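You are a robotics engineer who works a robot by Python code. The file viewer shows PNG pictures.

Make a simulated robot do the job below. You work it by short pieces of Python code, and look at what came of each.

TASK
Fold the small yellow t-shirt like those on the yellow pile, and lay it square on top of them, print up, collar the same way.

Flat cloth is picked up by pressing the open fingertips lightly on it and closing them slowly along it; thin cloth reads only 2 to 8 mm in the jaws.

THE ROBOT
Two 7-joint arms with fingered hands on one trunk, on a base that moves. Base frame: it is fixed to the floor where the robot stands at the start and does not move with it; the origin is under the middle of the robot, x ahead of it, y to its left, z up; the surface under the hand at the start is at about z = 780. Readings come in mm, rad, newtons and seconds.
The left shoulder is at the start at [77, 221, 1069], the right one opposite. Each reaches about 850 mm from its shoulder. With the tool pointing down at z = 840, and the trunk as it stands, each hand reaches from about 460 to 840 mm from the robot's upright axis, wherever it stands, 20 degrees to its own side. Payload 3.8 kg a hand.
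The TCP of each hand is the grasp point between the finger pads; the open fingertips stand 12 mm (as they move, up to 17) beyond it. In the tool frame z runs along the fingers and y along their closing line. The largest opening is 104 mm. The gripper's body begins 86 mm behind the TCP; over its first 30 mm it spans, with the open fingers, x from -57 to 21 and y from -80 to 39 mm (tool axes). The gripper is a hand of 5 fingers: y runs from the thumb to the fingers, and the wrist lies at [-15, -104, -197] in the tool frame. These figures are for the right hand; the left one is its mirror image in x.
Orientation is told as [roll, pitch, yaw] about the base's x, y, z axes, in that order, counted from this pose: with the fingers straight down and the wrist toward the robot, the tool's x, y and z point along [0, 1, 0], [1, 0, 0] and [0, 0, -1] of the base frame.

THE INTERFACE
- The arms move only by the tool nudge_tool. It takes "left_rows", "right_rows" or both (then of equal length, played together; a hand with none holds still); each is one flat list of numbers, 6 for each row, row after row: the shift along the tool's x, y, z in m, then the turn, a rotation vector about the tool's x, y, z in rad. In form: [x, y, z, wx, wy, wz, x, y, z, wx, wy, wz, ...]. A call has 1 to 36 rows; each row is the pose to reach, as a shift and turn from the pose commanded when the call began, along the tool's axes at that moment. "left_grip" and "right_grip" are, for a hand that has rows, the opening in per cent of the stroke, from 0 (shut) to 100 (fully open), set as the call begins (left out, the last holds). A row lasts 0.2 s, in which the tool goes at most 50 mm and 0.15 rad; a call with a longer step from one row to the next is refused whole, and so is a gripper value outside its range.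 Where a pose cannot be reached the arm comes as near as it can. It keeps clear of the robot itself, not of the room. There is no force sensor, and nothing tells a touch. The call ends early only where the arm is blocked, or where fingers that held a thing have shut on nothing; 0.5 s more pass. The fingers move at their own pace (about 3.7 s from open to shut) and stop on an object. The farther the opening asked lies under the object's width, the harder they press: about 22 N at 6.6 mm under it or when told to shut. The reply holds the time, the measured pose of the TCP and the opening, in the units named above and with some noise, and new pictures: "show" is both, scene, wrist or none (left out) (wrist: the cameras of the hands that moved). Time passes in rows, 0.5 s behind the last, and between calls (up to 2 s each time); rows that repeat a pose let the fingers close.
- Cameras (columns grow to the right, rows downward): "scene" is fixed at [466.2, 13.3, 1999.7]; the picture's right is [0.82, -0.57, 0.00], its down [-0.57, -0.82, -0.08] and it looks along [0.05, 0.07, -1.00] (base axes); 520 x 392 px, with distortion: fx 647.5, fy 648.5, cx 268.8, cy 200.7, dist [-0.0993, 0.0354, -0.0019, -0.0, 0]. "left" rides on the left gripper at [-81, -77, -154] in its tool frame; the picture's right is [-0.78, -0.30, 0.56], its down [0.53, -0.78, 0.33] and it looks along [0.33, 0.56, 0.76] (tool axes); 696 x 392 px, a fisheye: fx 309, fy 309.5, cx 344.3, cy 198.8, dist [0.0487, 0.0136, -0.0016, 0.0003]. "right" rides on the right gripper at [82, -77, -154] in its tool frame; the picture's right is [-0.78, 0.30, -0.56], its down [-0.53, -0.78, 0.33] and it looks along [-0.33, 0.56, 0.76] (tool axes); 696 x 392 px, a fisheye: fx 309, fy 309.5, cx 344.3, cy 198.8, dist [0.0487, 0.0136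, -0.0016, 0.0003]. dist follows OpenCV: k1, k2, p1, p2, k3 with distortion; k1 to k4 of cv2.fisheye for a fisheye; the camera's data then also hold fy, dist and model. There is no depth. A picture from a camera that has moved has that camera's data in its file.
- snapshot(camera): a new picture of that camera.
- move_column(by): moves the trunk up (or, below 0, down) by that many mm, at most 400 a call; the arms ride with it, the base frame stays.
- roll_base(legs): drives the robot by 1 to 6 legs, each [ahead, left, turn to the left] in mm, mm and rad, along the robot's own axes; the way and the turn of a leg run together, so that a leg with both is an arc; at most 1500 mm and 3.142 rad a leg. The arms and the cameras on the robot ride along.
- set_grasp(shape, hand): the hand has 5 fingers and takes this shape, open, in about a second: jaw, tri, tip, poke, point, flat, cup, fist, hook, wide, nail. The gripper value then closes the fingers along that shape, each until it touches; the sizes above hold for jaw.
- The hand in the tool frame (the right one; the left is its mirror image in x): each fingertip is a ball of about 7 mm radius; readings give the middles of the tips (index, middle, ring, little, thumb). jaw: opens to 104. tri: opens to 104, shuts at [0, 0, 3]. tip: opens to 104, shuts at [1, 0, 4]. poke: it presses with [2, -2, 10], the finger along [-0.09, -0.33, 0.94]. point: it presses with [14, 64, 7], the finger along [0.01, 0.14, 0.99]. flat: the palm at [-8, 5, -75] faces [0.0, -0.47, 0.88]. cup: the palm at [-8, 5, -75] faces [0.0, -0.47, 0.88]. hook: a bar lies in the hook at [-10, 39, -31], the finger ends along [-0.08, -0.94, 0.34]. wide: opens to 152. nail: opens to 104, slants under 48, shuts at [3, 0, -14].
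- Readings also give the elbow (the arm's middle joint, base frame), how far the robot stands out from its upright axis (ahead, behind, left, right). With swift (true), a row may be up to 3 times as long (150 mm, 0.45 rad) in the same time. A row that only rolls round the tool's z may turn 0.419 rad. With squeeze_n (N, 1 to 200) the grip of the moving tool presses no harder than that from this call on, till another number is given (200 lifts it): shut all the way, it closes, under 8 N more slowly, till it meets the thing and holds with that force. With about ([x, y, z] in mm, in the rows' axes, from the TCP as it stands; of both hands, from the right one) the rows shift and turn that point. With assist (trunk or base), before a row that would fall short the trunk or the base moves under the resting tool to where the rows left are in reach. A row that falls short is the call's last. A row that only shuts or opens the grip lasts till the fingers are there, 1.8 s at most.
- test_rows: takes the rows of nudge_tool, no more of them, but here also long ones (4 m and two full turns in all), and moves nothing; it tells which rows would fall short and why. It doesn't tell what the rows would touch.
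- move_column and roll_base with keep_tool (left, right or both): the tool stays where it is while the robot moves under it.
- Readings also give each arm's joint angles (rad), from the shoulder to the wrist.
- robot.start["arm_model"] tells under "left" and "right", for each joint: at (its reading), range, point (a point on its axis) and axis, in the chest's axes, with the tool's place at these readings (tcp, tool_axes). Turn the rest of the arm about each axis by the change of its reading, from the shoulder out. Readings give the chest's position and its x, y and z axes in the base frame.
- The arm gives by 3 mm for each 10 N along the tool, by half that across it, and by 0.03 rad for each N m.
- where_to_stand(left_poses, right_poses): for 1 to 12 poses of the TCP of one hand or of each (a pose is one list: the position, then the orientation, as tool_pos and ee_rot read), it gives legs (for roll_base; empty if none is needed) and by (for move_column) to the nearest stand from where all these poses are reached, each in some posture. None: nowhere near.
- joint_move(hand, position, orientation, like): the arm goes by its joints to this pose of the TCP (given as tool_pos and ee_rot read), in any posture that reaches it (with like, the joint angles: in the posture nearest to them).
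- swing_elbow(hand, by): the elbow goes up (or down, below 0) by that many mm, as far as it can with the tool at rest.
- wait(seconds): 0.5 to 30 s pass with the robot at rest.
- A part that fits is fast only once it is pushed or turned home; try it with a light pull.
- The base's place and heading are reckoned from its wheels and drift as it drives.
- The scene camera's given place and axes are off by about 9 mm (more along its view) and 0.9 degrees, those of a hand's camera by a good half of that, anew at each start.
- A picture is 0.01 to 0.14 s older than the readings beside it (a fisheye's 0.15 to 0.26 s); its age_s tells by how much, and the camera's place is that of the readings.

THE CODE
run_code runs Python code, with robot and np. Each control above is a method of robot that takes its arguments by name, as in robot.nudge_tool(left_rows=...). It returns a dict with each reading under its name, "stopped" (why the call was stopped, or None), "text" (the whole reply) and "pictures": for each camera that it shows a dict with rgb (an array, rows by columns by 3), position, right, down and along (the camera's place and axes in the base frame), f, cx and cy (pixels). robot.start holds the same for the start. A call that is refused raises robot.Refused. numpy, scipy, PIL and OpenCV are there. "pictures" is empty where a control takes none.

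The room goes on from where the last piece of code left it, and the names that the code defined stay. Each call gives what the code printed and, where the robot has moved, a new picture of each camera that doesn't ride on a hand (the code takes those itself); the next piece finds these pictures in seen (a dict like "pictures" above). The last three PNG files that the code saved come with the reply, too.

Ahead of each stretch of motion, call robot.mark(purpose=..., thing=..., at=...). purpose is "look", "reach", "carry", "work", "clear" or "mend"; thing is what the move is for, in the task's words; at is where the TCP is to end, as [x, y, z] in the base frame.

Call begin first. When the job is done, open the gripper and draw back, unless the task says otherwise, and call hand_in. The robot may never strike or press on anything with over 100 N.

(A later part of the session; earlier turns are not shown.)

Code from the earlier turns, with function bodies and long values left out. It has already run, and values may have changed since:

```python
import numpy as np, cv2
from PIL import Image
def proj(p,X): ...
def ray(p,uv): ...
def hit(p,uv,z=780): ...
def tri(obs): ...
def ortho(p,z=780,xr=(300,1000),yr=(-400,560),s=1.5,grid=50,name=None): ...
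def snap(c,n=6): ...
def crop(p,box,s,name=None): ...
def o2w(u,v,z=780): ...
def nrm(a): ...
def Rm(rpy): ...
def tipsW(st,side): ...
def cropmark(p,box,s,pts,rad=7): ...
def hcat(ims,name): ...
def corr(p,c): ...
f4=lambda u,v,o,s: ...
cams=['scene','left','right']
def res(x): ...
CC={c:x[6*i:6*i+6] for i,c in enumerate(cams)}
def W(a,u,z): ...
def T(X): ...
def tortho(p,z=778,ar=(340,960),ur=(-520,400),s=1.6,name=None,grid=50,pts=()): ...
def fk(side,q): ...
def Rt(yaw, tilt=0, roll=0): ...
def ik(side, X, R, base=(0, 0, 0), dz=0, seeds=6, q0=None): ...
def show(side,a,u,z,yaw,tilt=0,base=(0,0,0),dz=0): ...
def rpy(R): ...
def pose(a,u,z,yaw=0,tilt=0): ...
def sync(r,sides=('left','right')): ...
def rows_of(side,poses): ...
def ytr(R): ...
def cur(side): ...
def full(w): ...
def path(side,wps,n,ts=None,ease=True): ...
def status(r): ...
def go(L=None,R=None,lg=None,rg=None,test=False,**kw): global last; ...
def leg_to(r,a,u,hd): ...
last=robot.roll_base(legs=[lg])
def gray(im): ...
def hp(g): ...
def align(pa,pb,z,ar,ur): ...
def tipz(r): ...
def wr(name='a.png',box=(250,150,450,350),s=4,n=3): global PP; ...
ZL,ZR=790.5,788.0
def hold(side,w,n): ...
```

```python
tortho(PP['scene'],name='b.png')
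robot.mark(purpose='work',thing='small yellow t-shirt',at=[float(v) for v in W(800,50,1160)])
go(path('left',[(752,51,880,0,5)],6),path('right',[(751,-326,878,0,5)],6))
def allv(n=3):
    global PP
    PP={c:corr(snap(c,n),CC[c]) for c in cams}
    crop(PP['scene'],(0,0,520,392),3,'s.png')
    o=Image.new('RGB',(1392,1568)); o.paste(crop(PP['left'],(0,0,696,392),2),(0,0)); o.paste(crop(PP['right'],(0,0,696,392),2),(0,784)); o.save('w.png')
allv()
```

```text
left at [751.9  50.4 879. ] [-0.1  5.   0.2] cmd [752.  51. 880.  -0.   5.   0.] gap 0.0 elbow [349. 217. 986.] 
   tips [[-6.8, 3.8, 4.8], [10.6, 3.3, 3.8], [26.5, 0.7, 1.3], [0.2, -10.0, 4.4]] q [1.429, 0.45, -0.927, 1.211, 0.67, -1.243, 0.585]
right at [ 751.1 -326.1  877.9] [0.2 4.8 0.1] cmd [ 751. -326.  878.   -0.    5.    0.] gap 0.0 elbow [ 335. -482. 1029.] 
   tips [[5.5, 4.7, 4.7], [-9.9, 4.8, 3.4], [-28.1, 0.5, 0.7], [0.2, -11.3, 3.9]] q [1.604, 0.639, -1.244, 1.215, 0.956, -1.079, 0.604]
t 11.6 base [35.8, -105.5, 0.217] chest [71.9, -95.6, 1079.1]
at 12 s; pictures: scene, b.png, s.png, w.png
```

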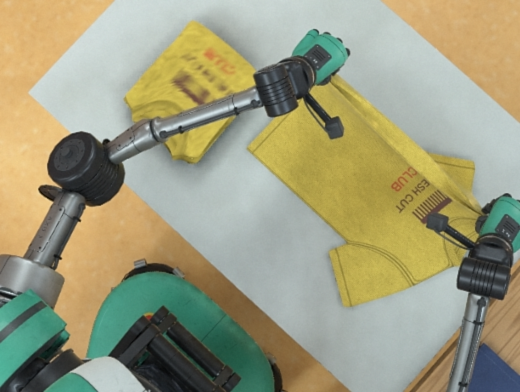

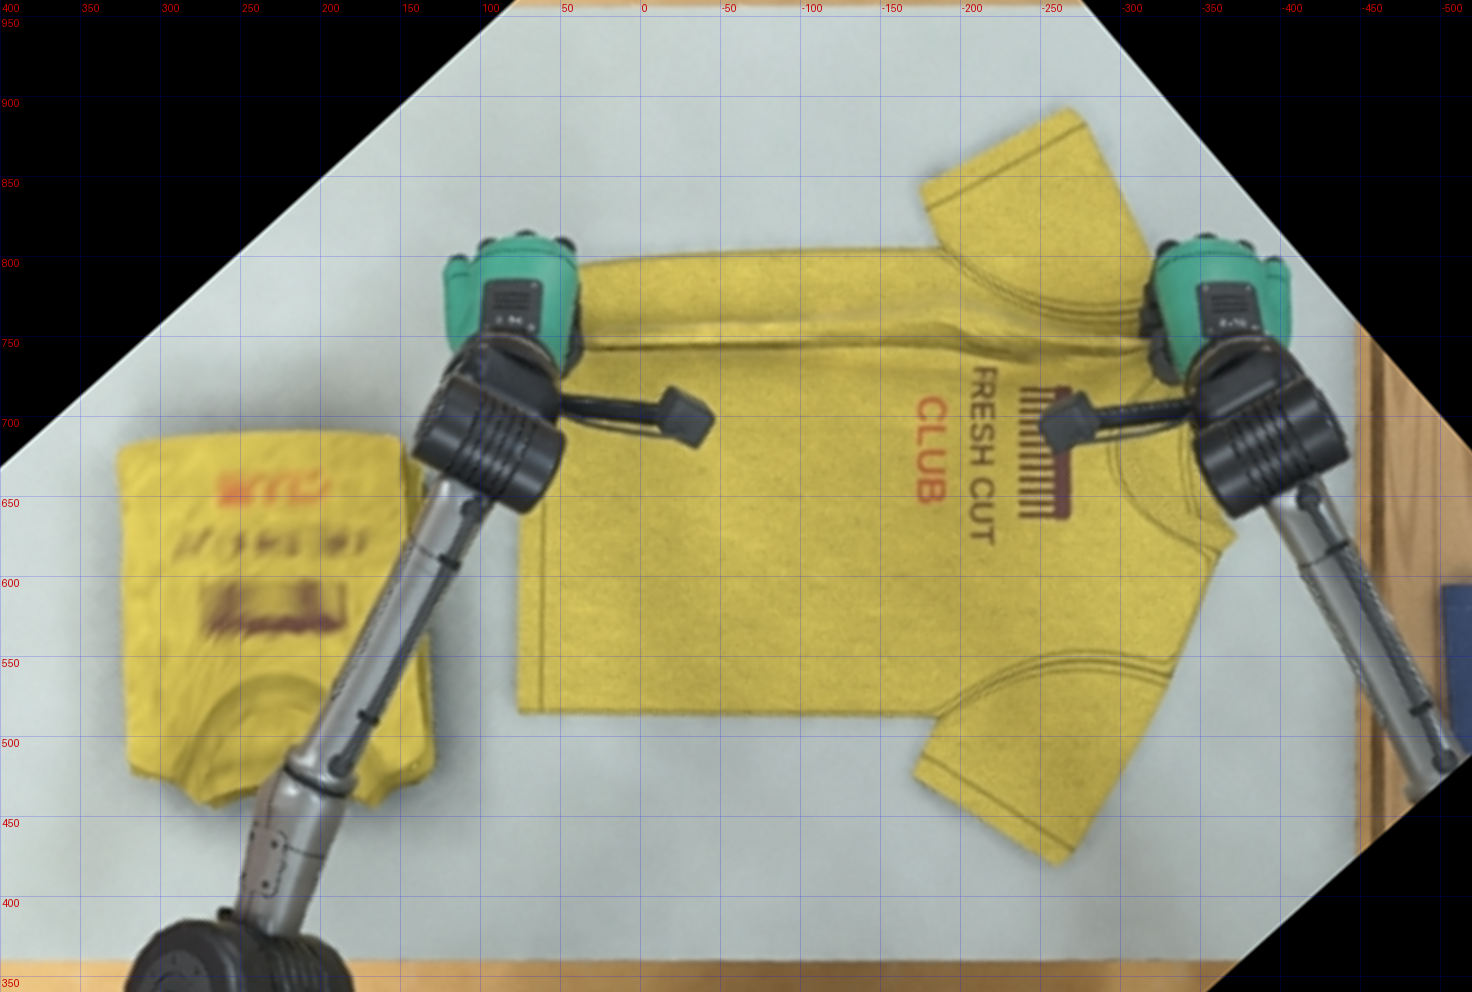

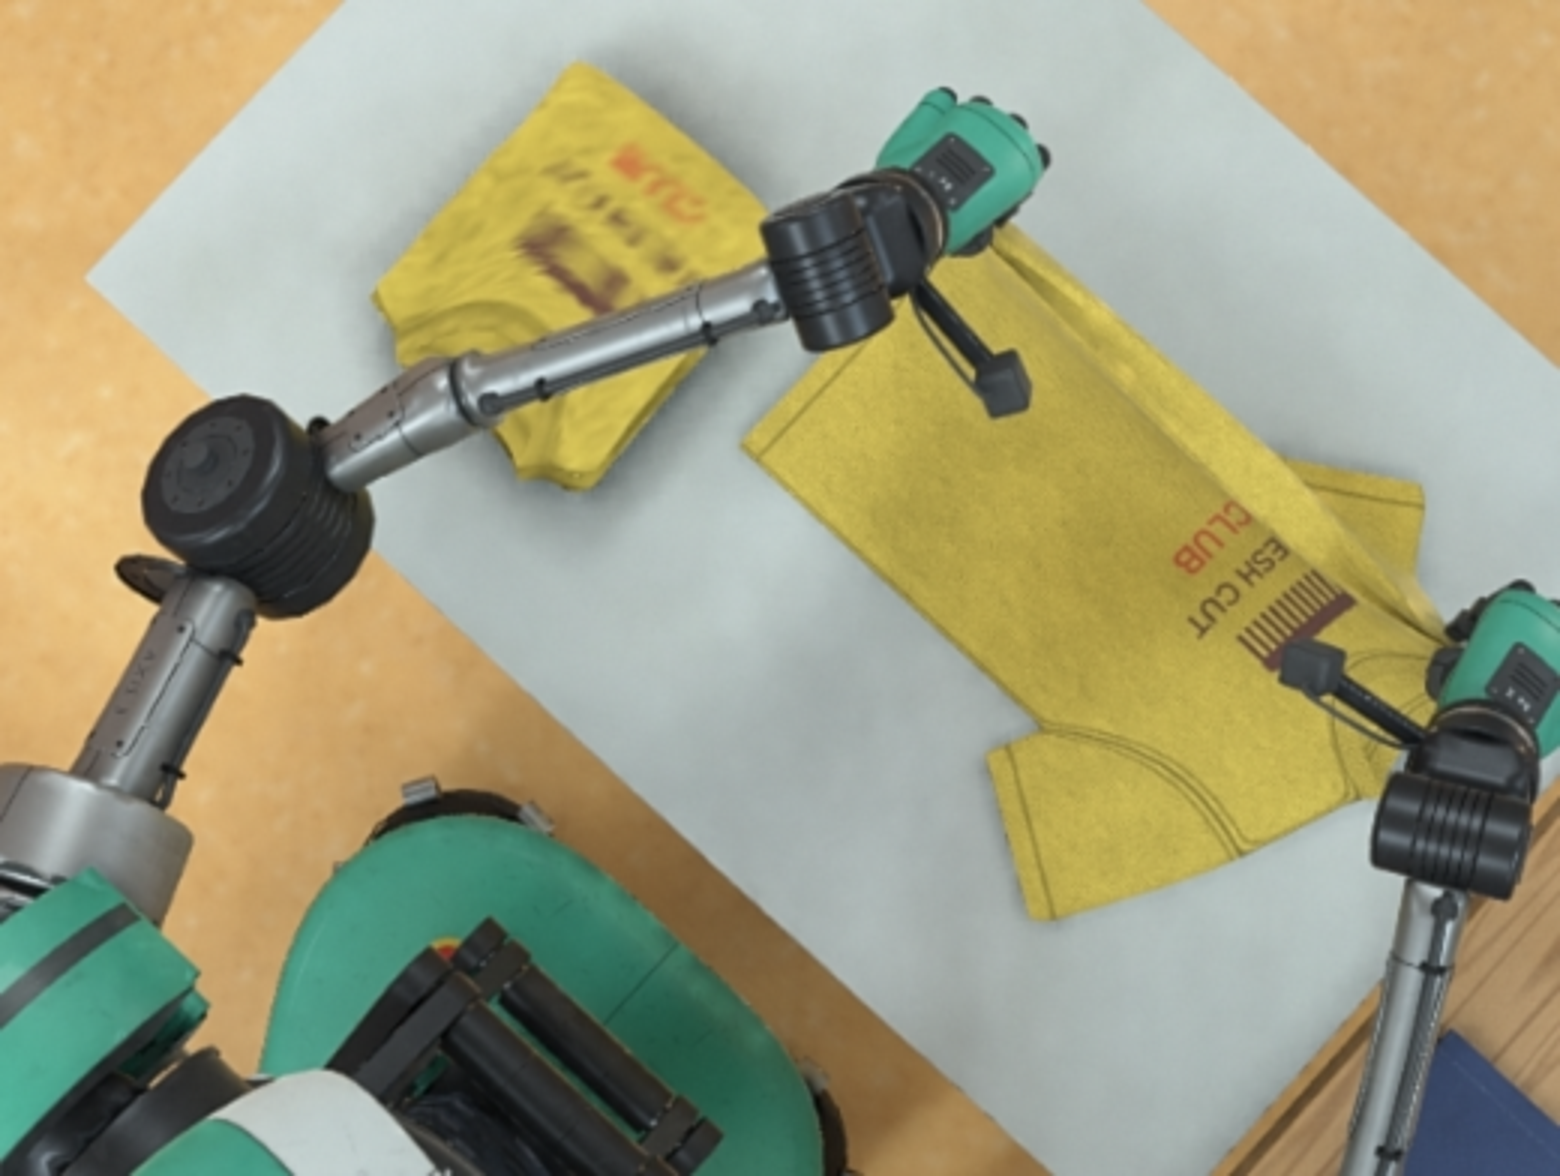

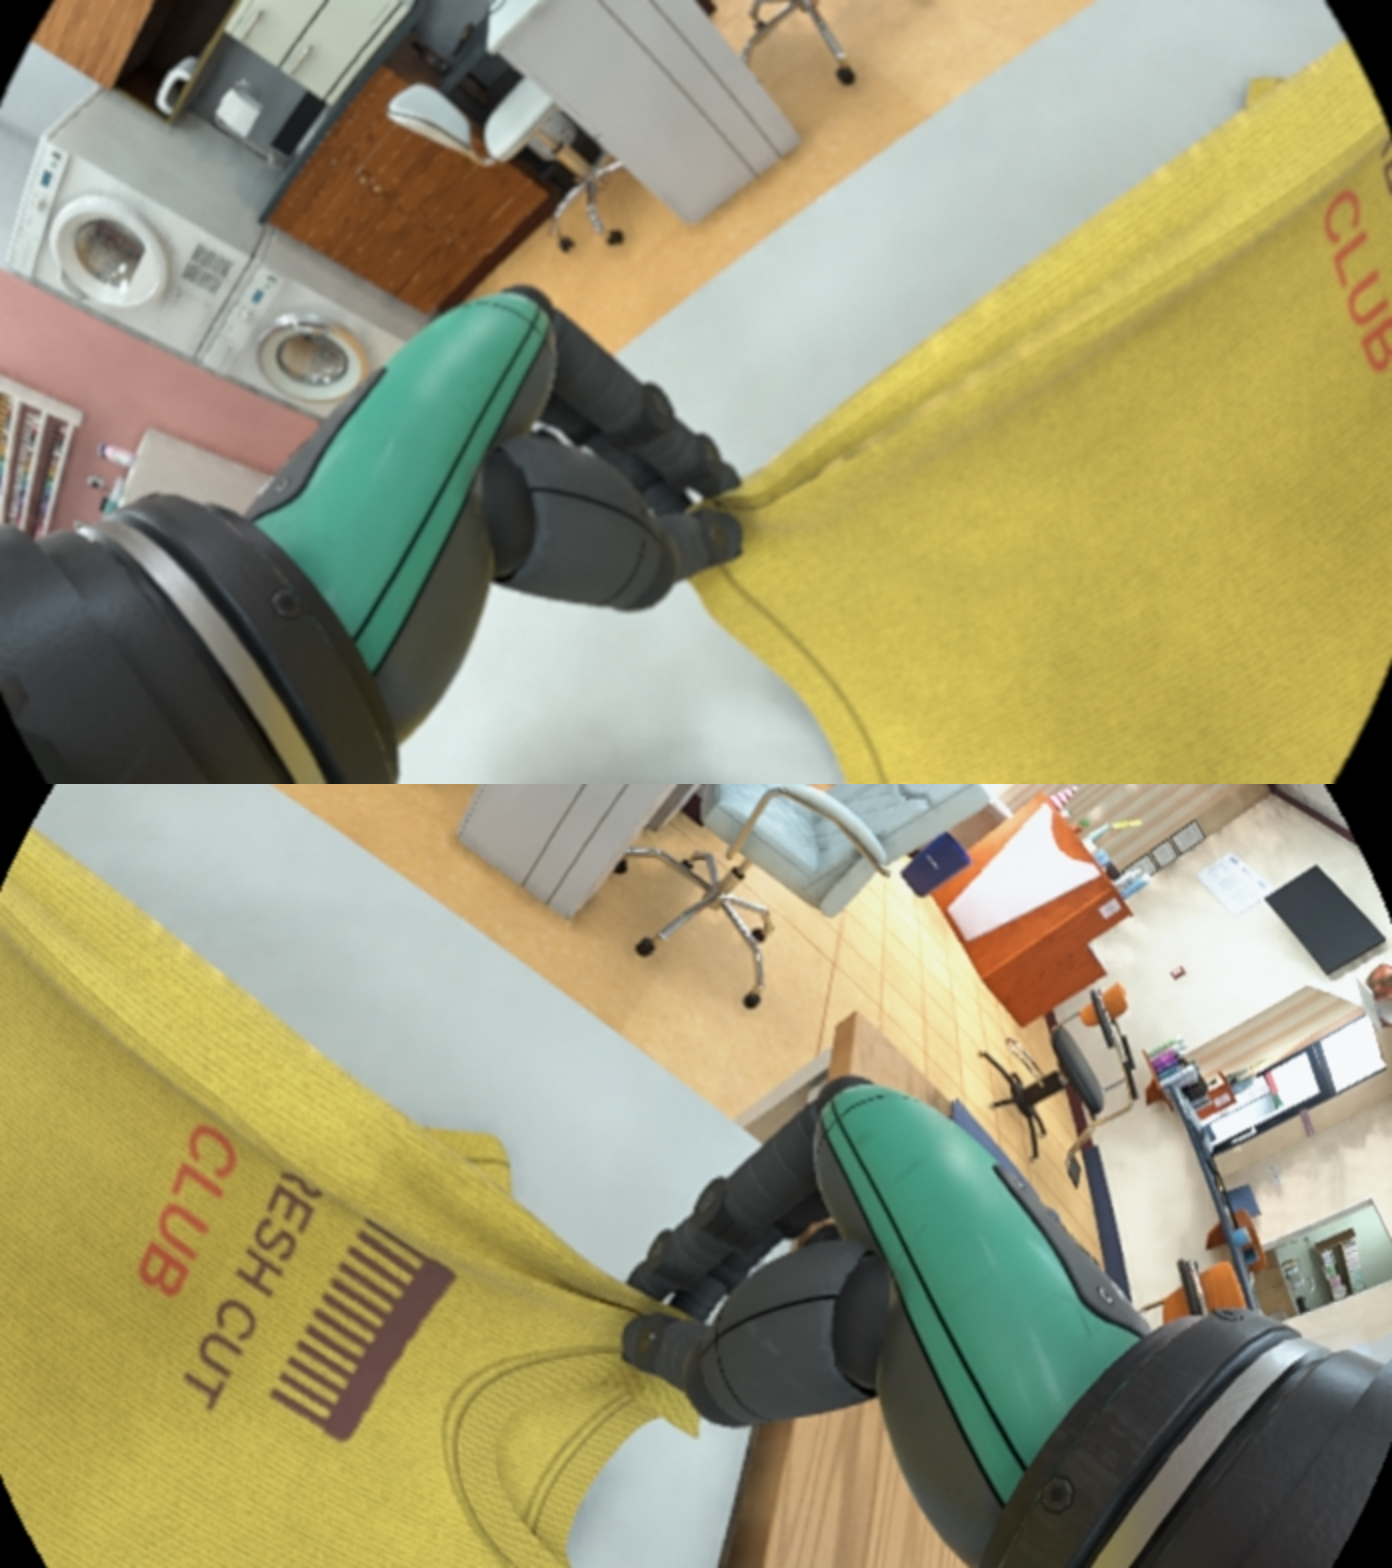

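```python
L=path('left',[(790,52,1010,0,18),(845,52,1135,0,32)],14); R=path('right',[(789,-327,1008,0,18),(844,-327,1133,0,32)],14)
go(L,R,test=True)
```

```text
every row is in reach
left fingertips at the last pose, as now bent (base frame): [[822.0, 229.0, 1133.0], [817.0, 246.0, 1134.0], [808.0, 260.0, 1134.0], [800.0, 274.0, 1146.0], [807.0, 233.0, 1126.0]]
right fingertips at the last pose, as now bent (base frame): [[900.0, -129.0, 1132.0], [903.0, -145.0, 1132.0], [902.0, -164.0, 1133.0], [900.0, -179.0, 1144.0], [887.0, -138.0, 1123.0]]
at 12 s; pictures: scene
```

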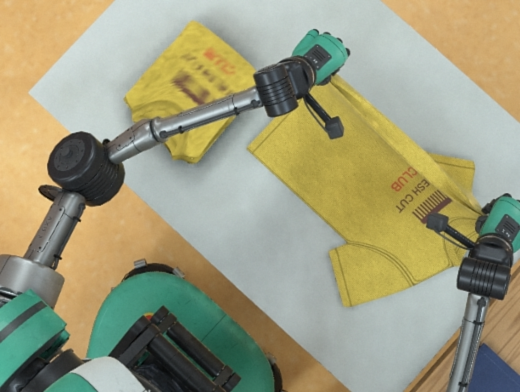

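```python
go(L,R); allv()
```

```text
left at [ 845.4   51.1 1134.6] [ 0.  31.7 -0.2] cmd [ 845.   52. 1135.   -0.   32.    0.] gap 0.0 elbow [ 376.  163. 1096.] 
   tips [[-6.8, 3.8, 4.8], [11.3, 4.0, 4.7], [26.5, 0.7, 1.3], [0.2, -10.0, 4.4]] q [1.833, 0.255, -0.845, 0.815, 0.559, -0.986, 0.443]
right at [ 843.7 -326.8 1133.2] [ 0.2 32.  -0. ] cmd [ 844. -327. 1133.   -0.   32.    0.] gap 0.0 elbow [ 360. -429. 1115.] 
   tips [[6.2, 5.7, 4.1], [-9.7, 5.7, 5.8], [-28.1, 0.5, 0.7], [-0.2, -10.5, 3.8]] q [1.93, 0.431, -1.145, 0.843, 0.862, -0.876, 0.452]
t 15.0 base [35.8, -105.5, 0.217] chest [72.2, -95.1, 1078.0]
at 16 s; pictures: scene, s.png, w.png
```

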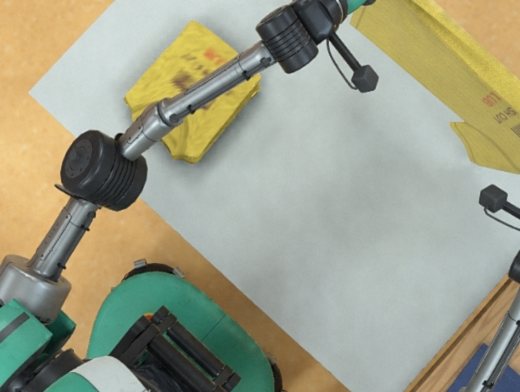

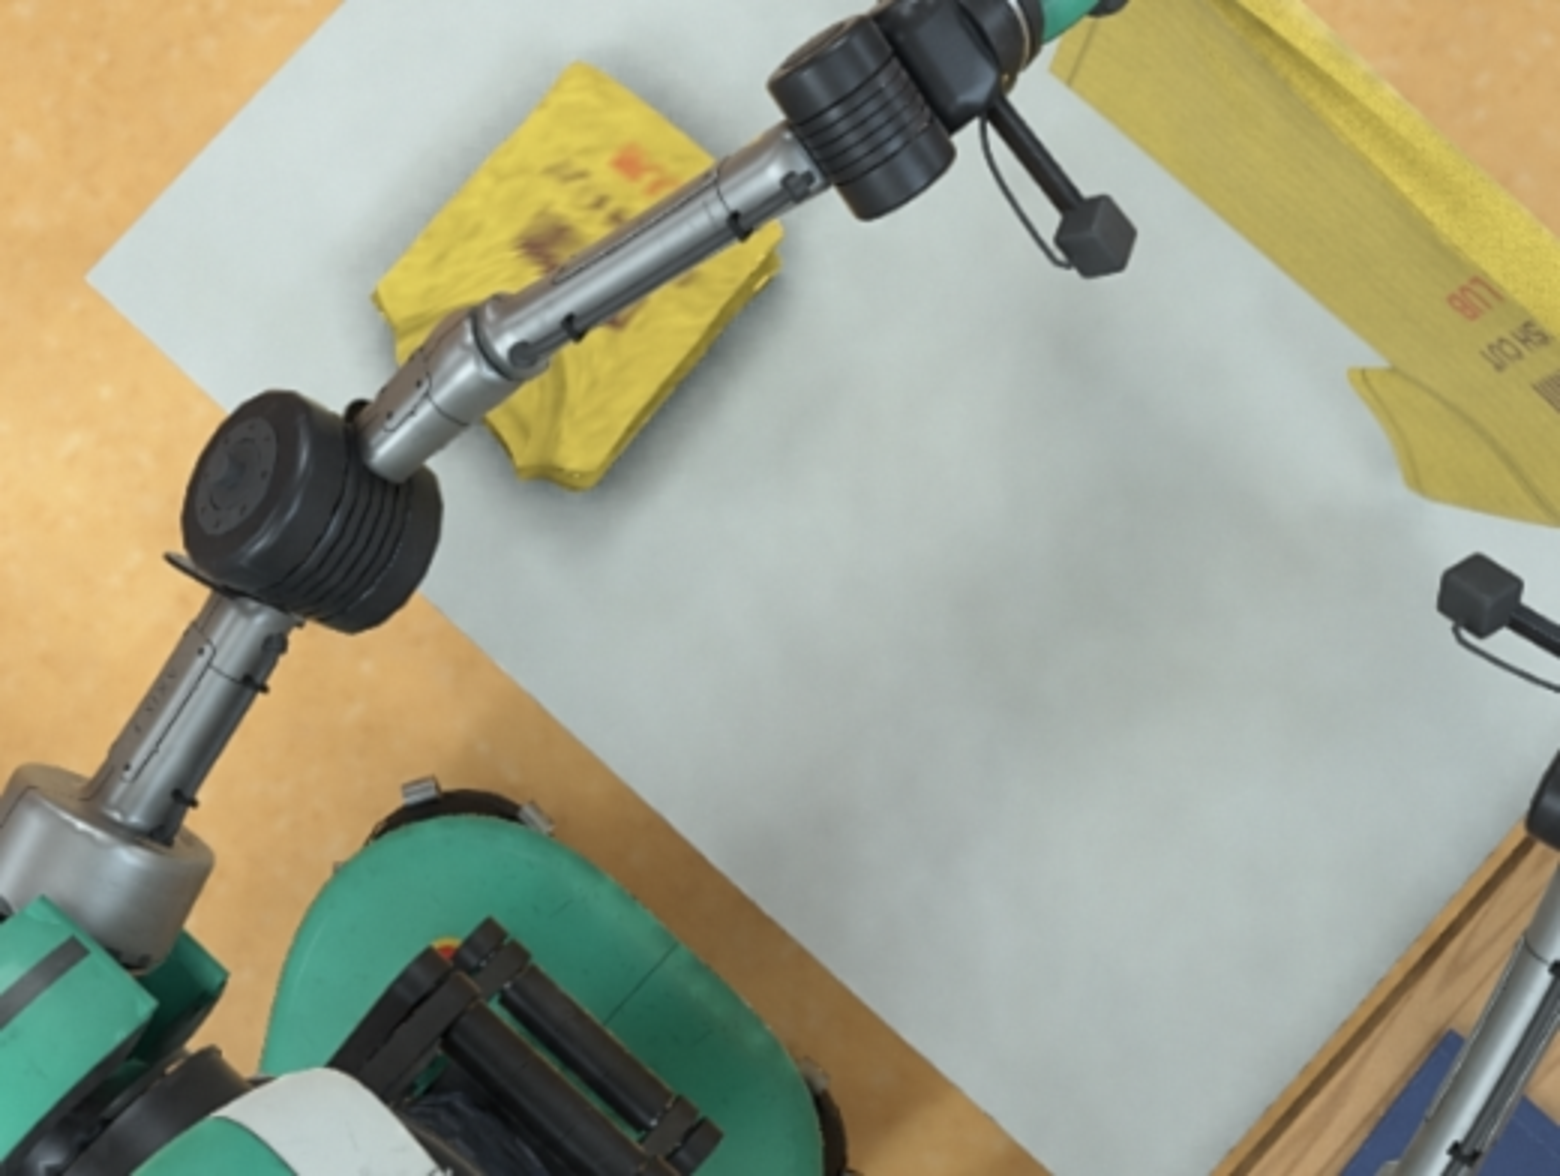

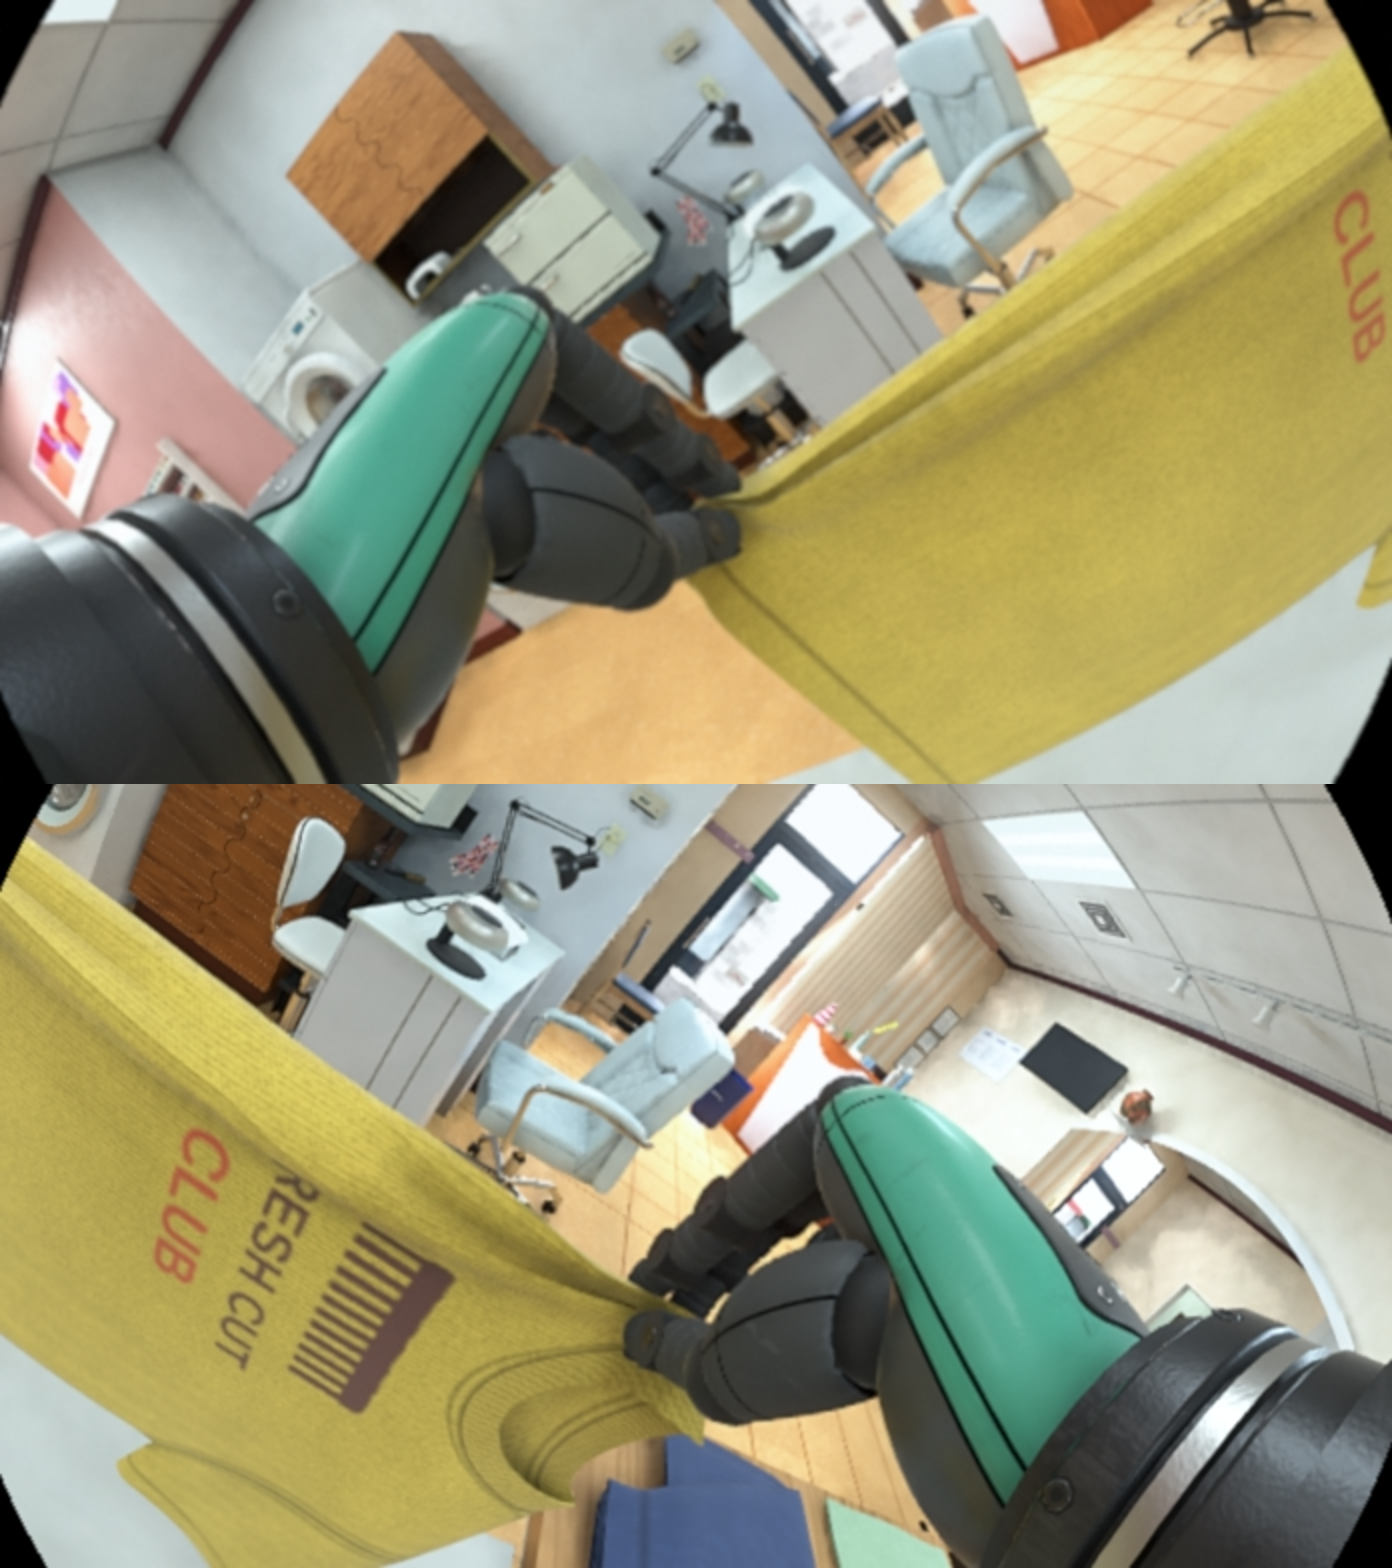

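```python
X,e=tri([(PP['scene'],np.array([1350,372])/3),(PP['right'],np.array([119,1465-784])/2)]); print('cuff1',T(X),e)
X,e=tri([(PP['scene'],np.array([1392,368])/3),(PP['right'],np.array([155,1440-784])/2)]); print('pit',T(X),e)
for z in (780,790,800,810): print(z,T(hit(PP['scene'],np.array([1410,488])/3,z)))
def both(wl,n,du=-379,da=-1,dz=-2.5,**k):
    return path('left',wl,n,**k),path('right',[(w[0]+da,w[1]+du,w[2]+dz)+tuple(w[3:]) for w in wl],n,**k)
L,R=both([(800,52,1105,0,32),(735,52,1055,0,32),(600,52,910,0,30),(530,52,830,0,26),(495,52,800,0,22)],20)
go(L,R,test=True)
```

```text
cuff1 [ 845.711 -176.011  832.214] [array([ 0.4, -0.2]), array([-0.4,  0.5])]
pit [ 853.406 -190.79   869.528] [array([ 1.1, -0.5]), array([-1.4,  1.2])]
780 [ 832.075 -257.176  780.   ]
790 [ 828.997 -255.788  790.   ]
800 [ 825.919 -254.401  800.   ]
810 [ 822.841 -253.013  810.   ]
every row is in reach
left fingertips at the last pose, as now bent (base frame): [[479.0, 153.0, 798.0], [475.0, 170.0, 797.0], [466.0, 185.0, 800.0], [460.0, 199.0, 812.0], [464.0, 156.0, 793.0]]
right fingertips at the last pose, as now bent (base frame): [[559.0, -204.0, 795.0], [563.0, -220.0, 795.0], [560.0, -239.0, 797.0], [560.0, -254.0, 810.0], [545.0, -214.0, 790.0]]
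at 16 s; pictures: scene
```

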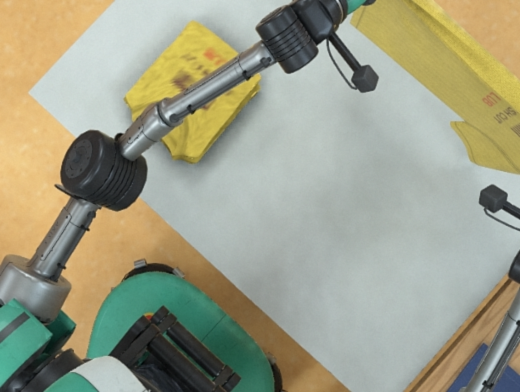

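```python
wl=[(862,52,1160,0,34),(848,52,1150,0,34),(800,52,1118,0,33),(680,52,1008,0,31)]
L,R=both(wl+[(560,52,880,0,26),(510,52,822,0,21),(480,52,800,0,18)],24)
import io,contextlib
buf=io.StringIO()
with contextlib.redirect_stdout(buf): go(L,R,test=True)
print(buf.getvalue()[:300])
if buf.getvalue().startswith('every row'):
    robot.mark(purpose='work',thing='small yellow t-shirt',at=[float(v) for v in W(480,52,800)])
    L,R=both(wl,15,ts=[.13,.27,.5,1]); go(L,R); allv()
```

```text
every row is in reach
left fingertips at the last pose, as now bent (base frame): [[465.0, 149.0, 797.0], [460.0, 167.0, 797.0], [451.0, 181.0, 799.0], [446.0, 195.0, 812.0], [449.0, 153.0, 793.0]]
right fingertips at the last pose, as now bent (base frame): [[544.0, -208.0, 795.0], [548.0, -223.0, 
left at [ 680.2   51.4 1007.7] [ 0.1 30.9  0.1] cmd [ 680.   52. 1008.    0.   31.   -0.] gap 0.0 elbow [301. 297. 984.] 
   tips [[-6.8, 3.8, 4.8], [11.3, 4.0, 4.7], [26.5, 0.7, 1.3], [0.2, -10.0, 4.4]] q [1.333, 0.759, -0.848, 1.915, 0.414, -1.276, 0.897]
right at [ 678.8 -327.2 1004.8] [-0.2 31.3  0.1] cmd [ 679.  -327.  1005.5    0.    31.    -0. ] gap 0.0 elbow [ 259. -567. 1042.] 
   tips [[6.2, 5.7, 4.1], [-9.7, 5.7, 5.8], [-28.1, 0.5, 0.7], [-0.2, -10.5, 3.8]] q [1.581, 1.028, -1.162, 1.929, 0.581, -1.056, 1.025]
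t 19.4 base [35.8, -105.5, 0.217] chest [72.0, -95.4, 1078.6]
at 20 s; pictures: scene, s.png, w.png
```

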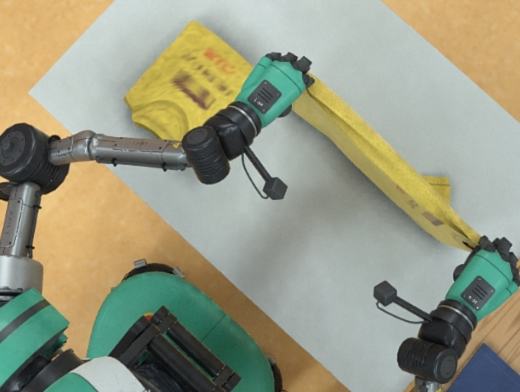

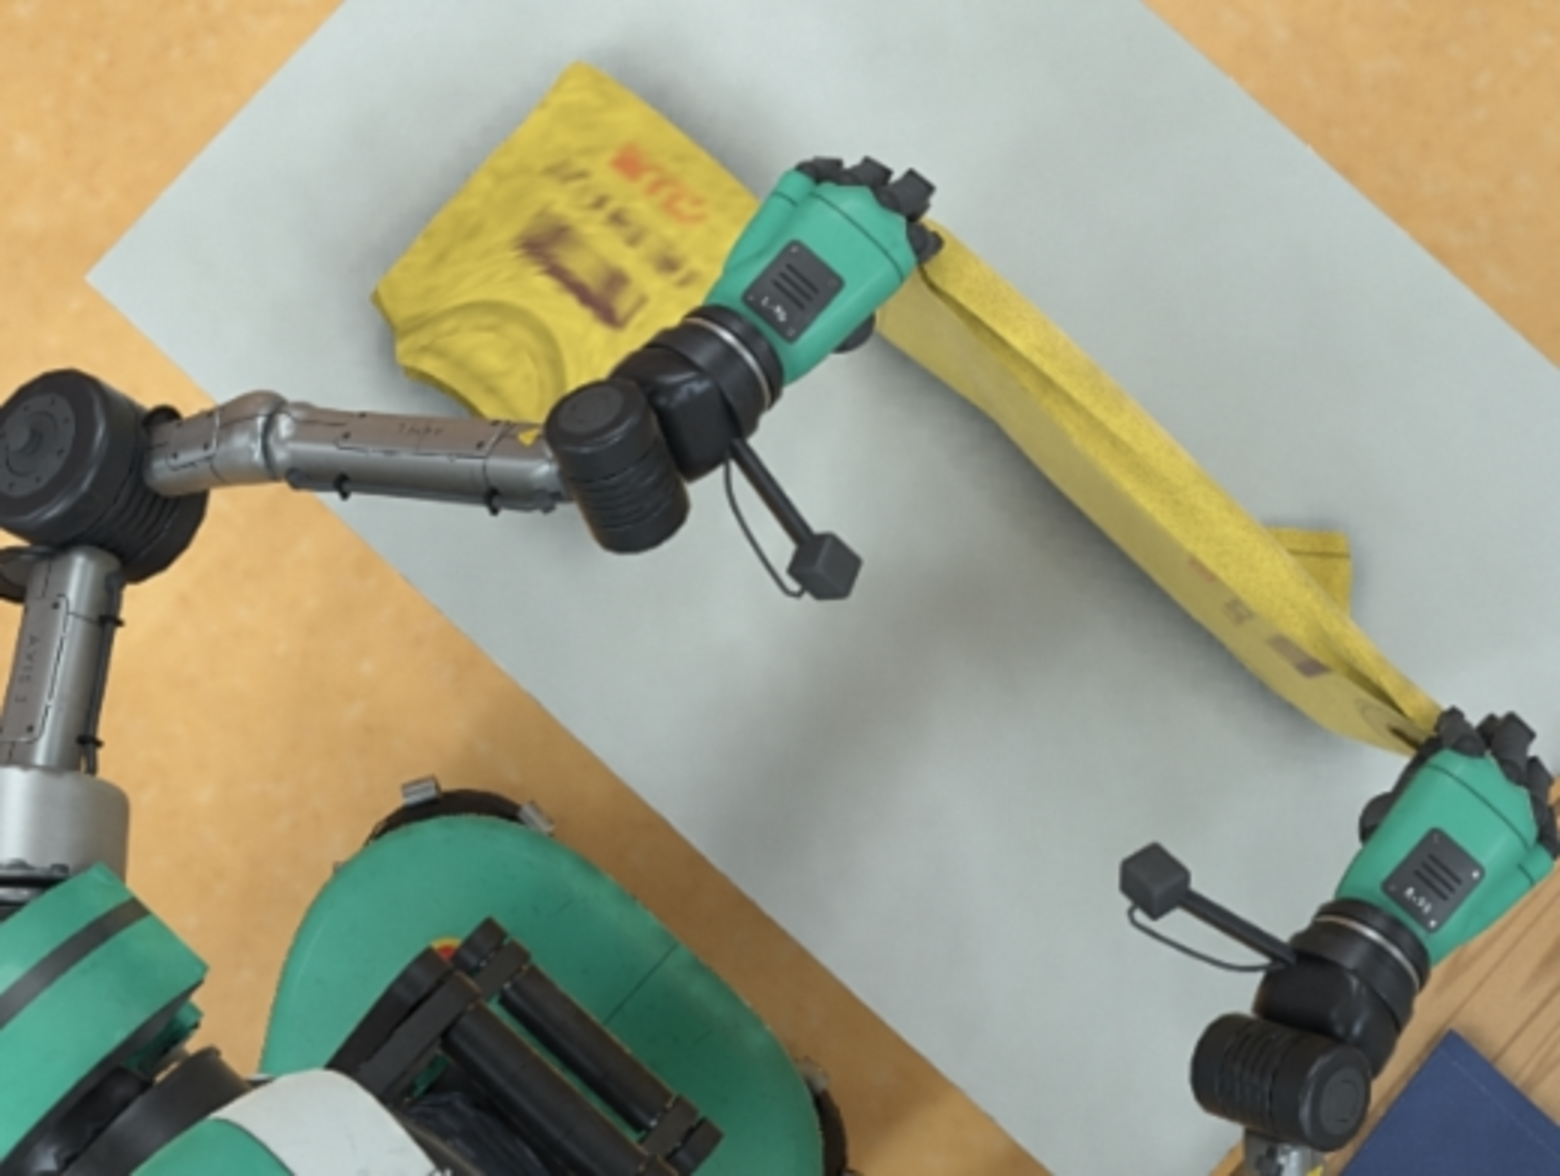

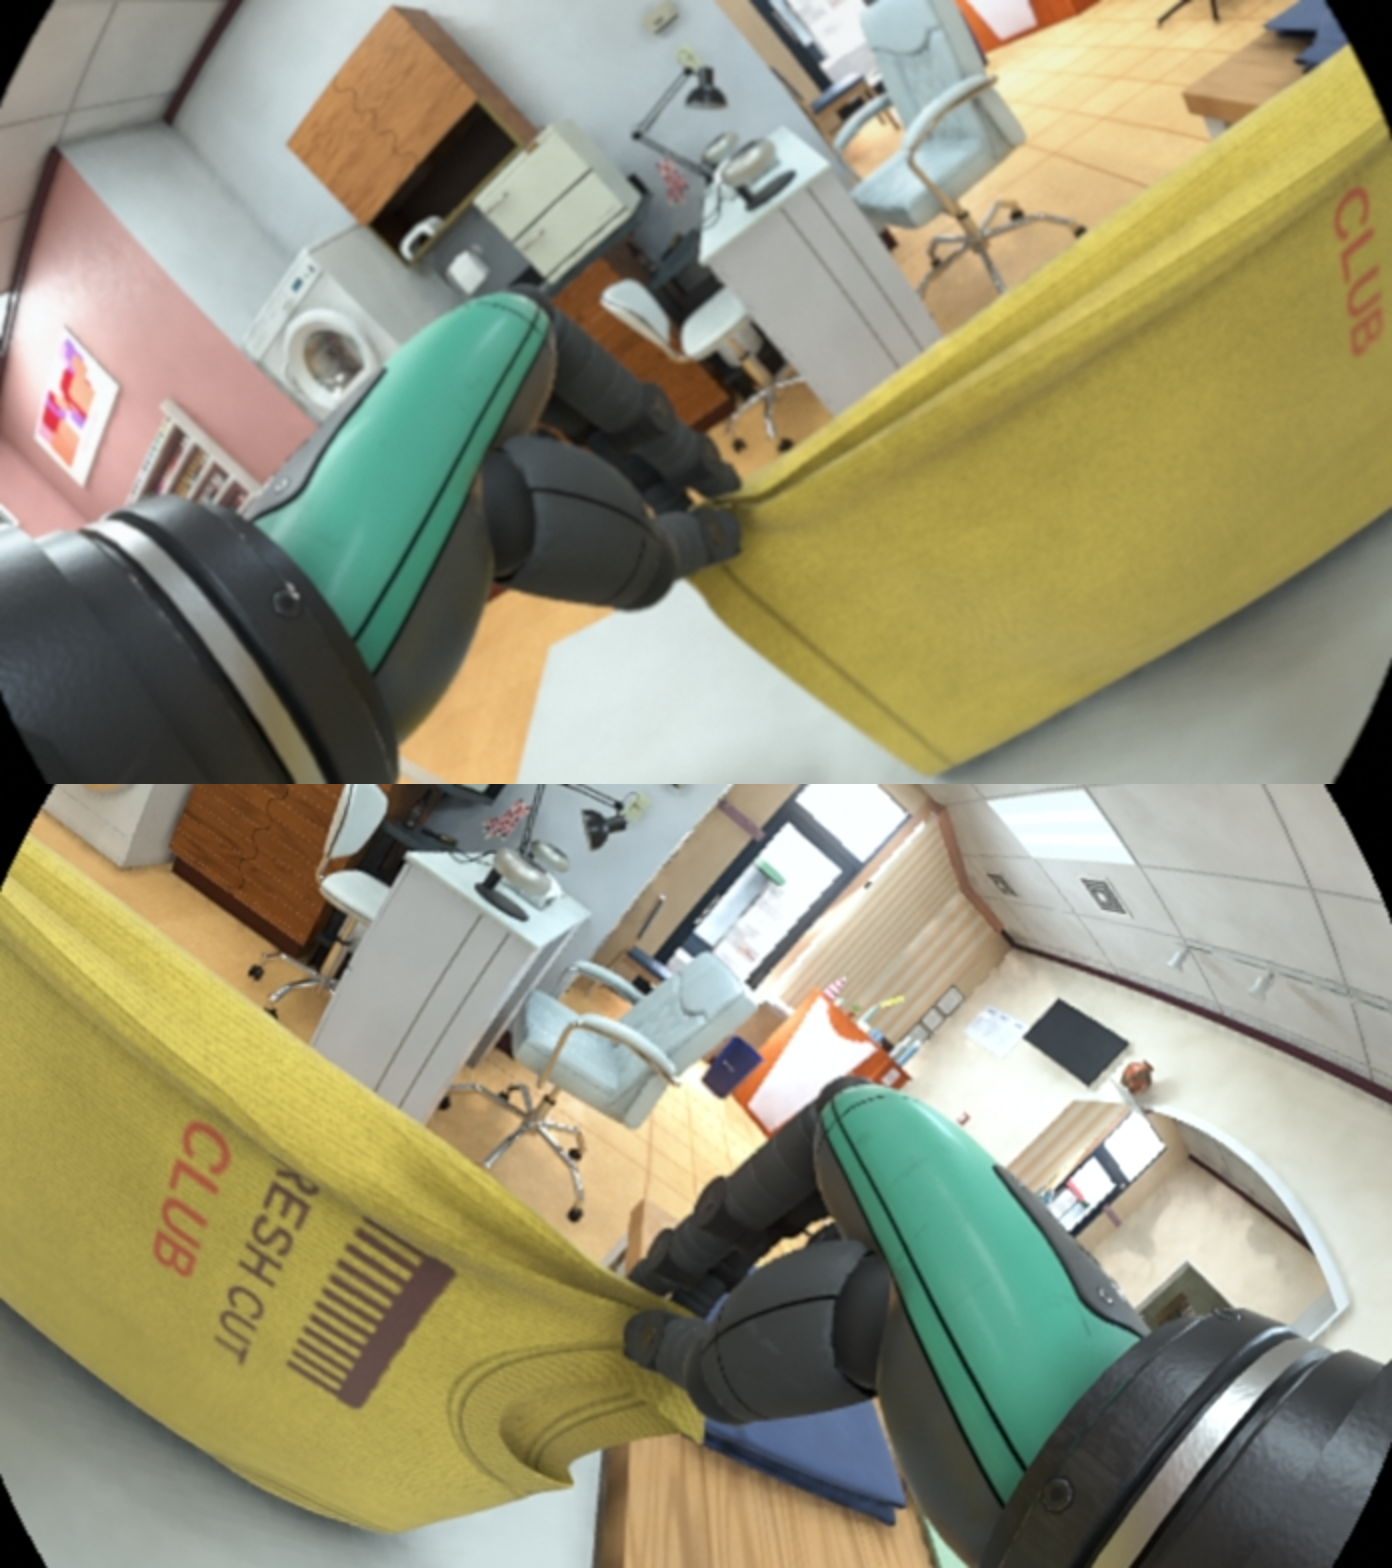

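```python
L,R=both([(648,52,970,0,30),(568,52,885,0,26),(510,52,822,0,21),(478,52,798,0,18)],13)
go(L,R); allv(); tortho(PP['scene'],782,name='b.png')
```

```text
left at [477.9  51.5 799. ] [ 0.  18.2 -0.1] cmd [478.  52. 798.  -0.  18.  -0.] gap 0.0 elbow [179. 366. 953.] 
   tips [[-6.8, 3.8, 4.8], [11.3, 4.0, 4.7], [26.5, 0.7, 1.3], [0.2, -10.0, 4.4]] q [0.785, 1.134, -1.016, 2.478, 0.099, -1.309, 1.323]
right at [ 477.  -327.1  795.5] [-0.1 18.  -0. ] cmd [ 477.  -327.   795.5   -0.    18.    -0. ] gap 0.0 elbow [ 148. -614. 1028.] 
   tips [[6.2, 5.7, 4.1], [-9.7, 5.7, 5.8], [-27.2, 1.6, 0.0], [-0.2, -10.5, 3.8]] q [1.131, 1.414, -1.368, 2.484, 0.155, -1.073, 1.464]
t 23.6 base [35.9, -105.5, 0.217] chest [71.6, -95.5, 1078.6]
at 24 s; pictures: scene, s.png, w.png, b.png
```

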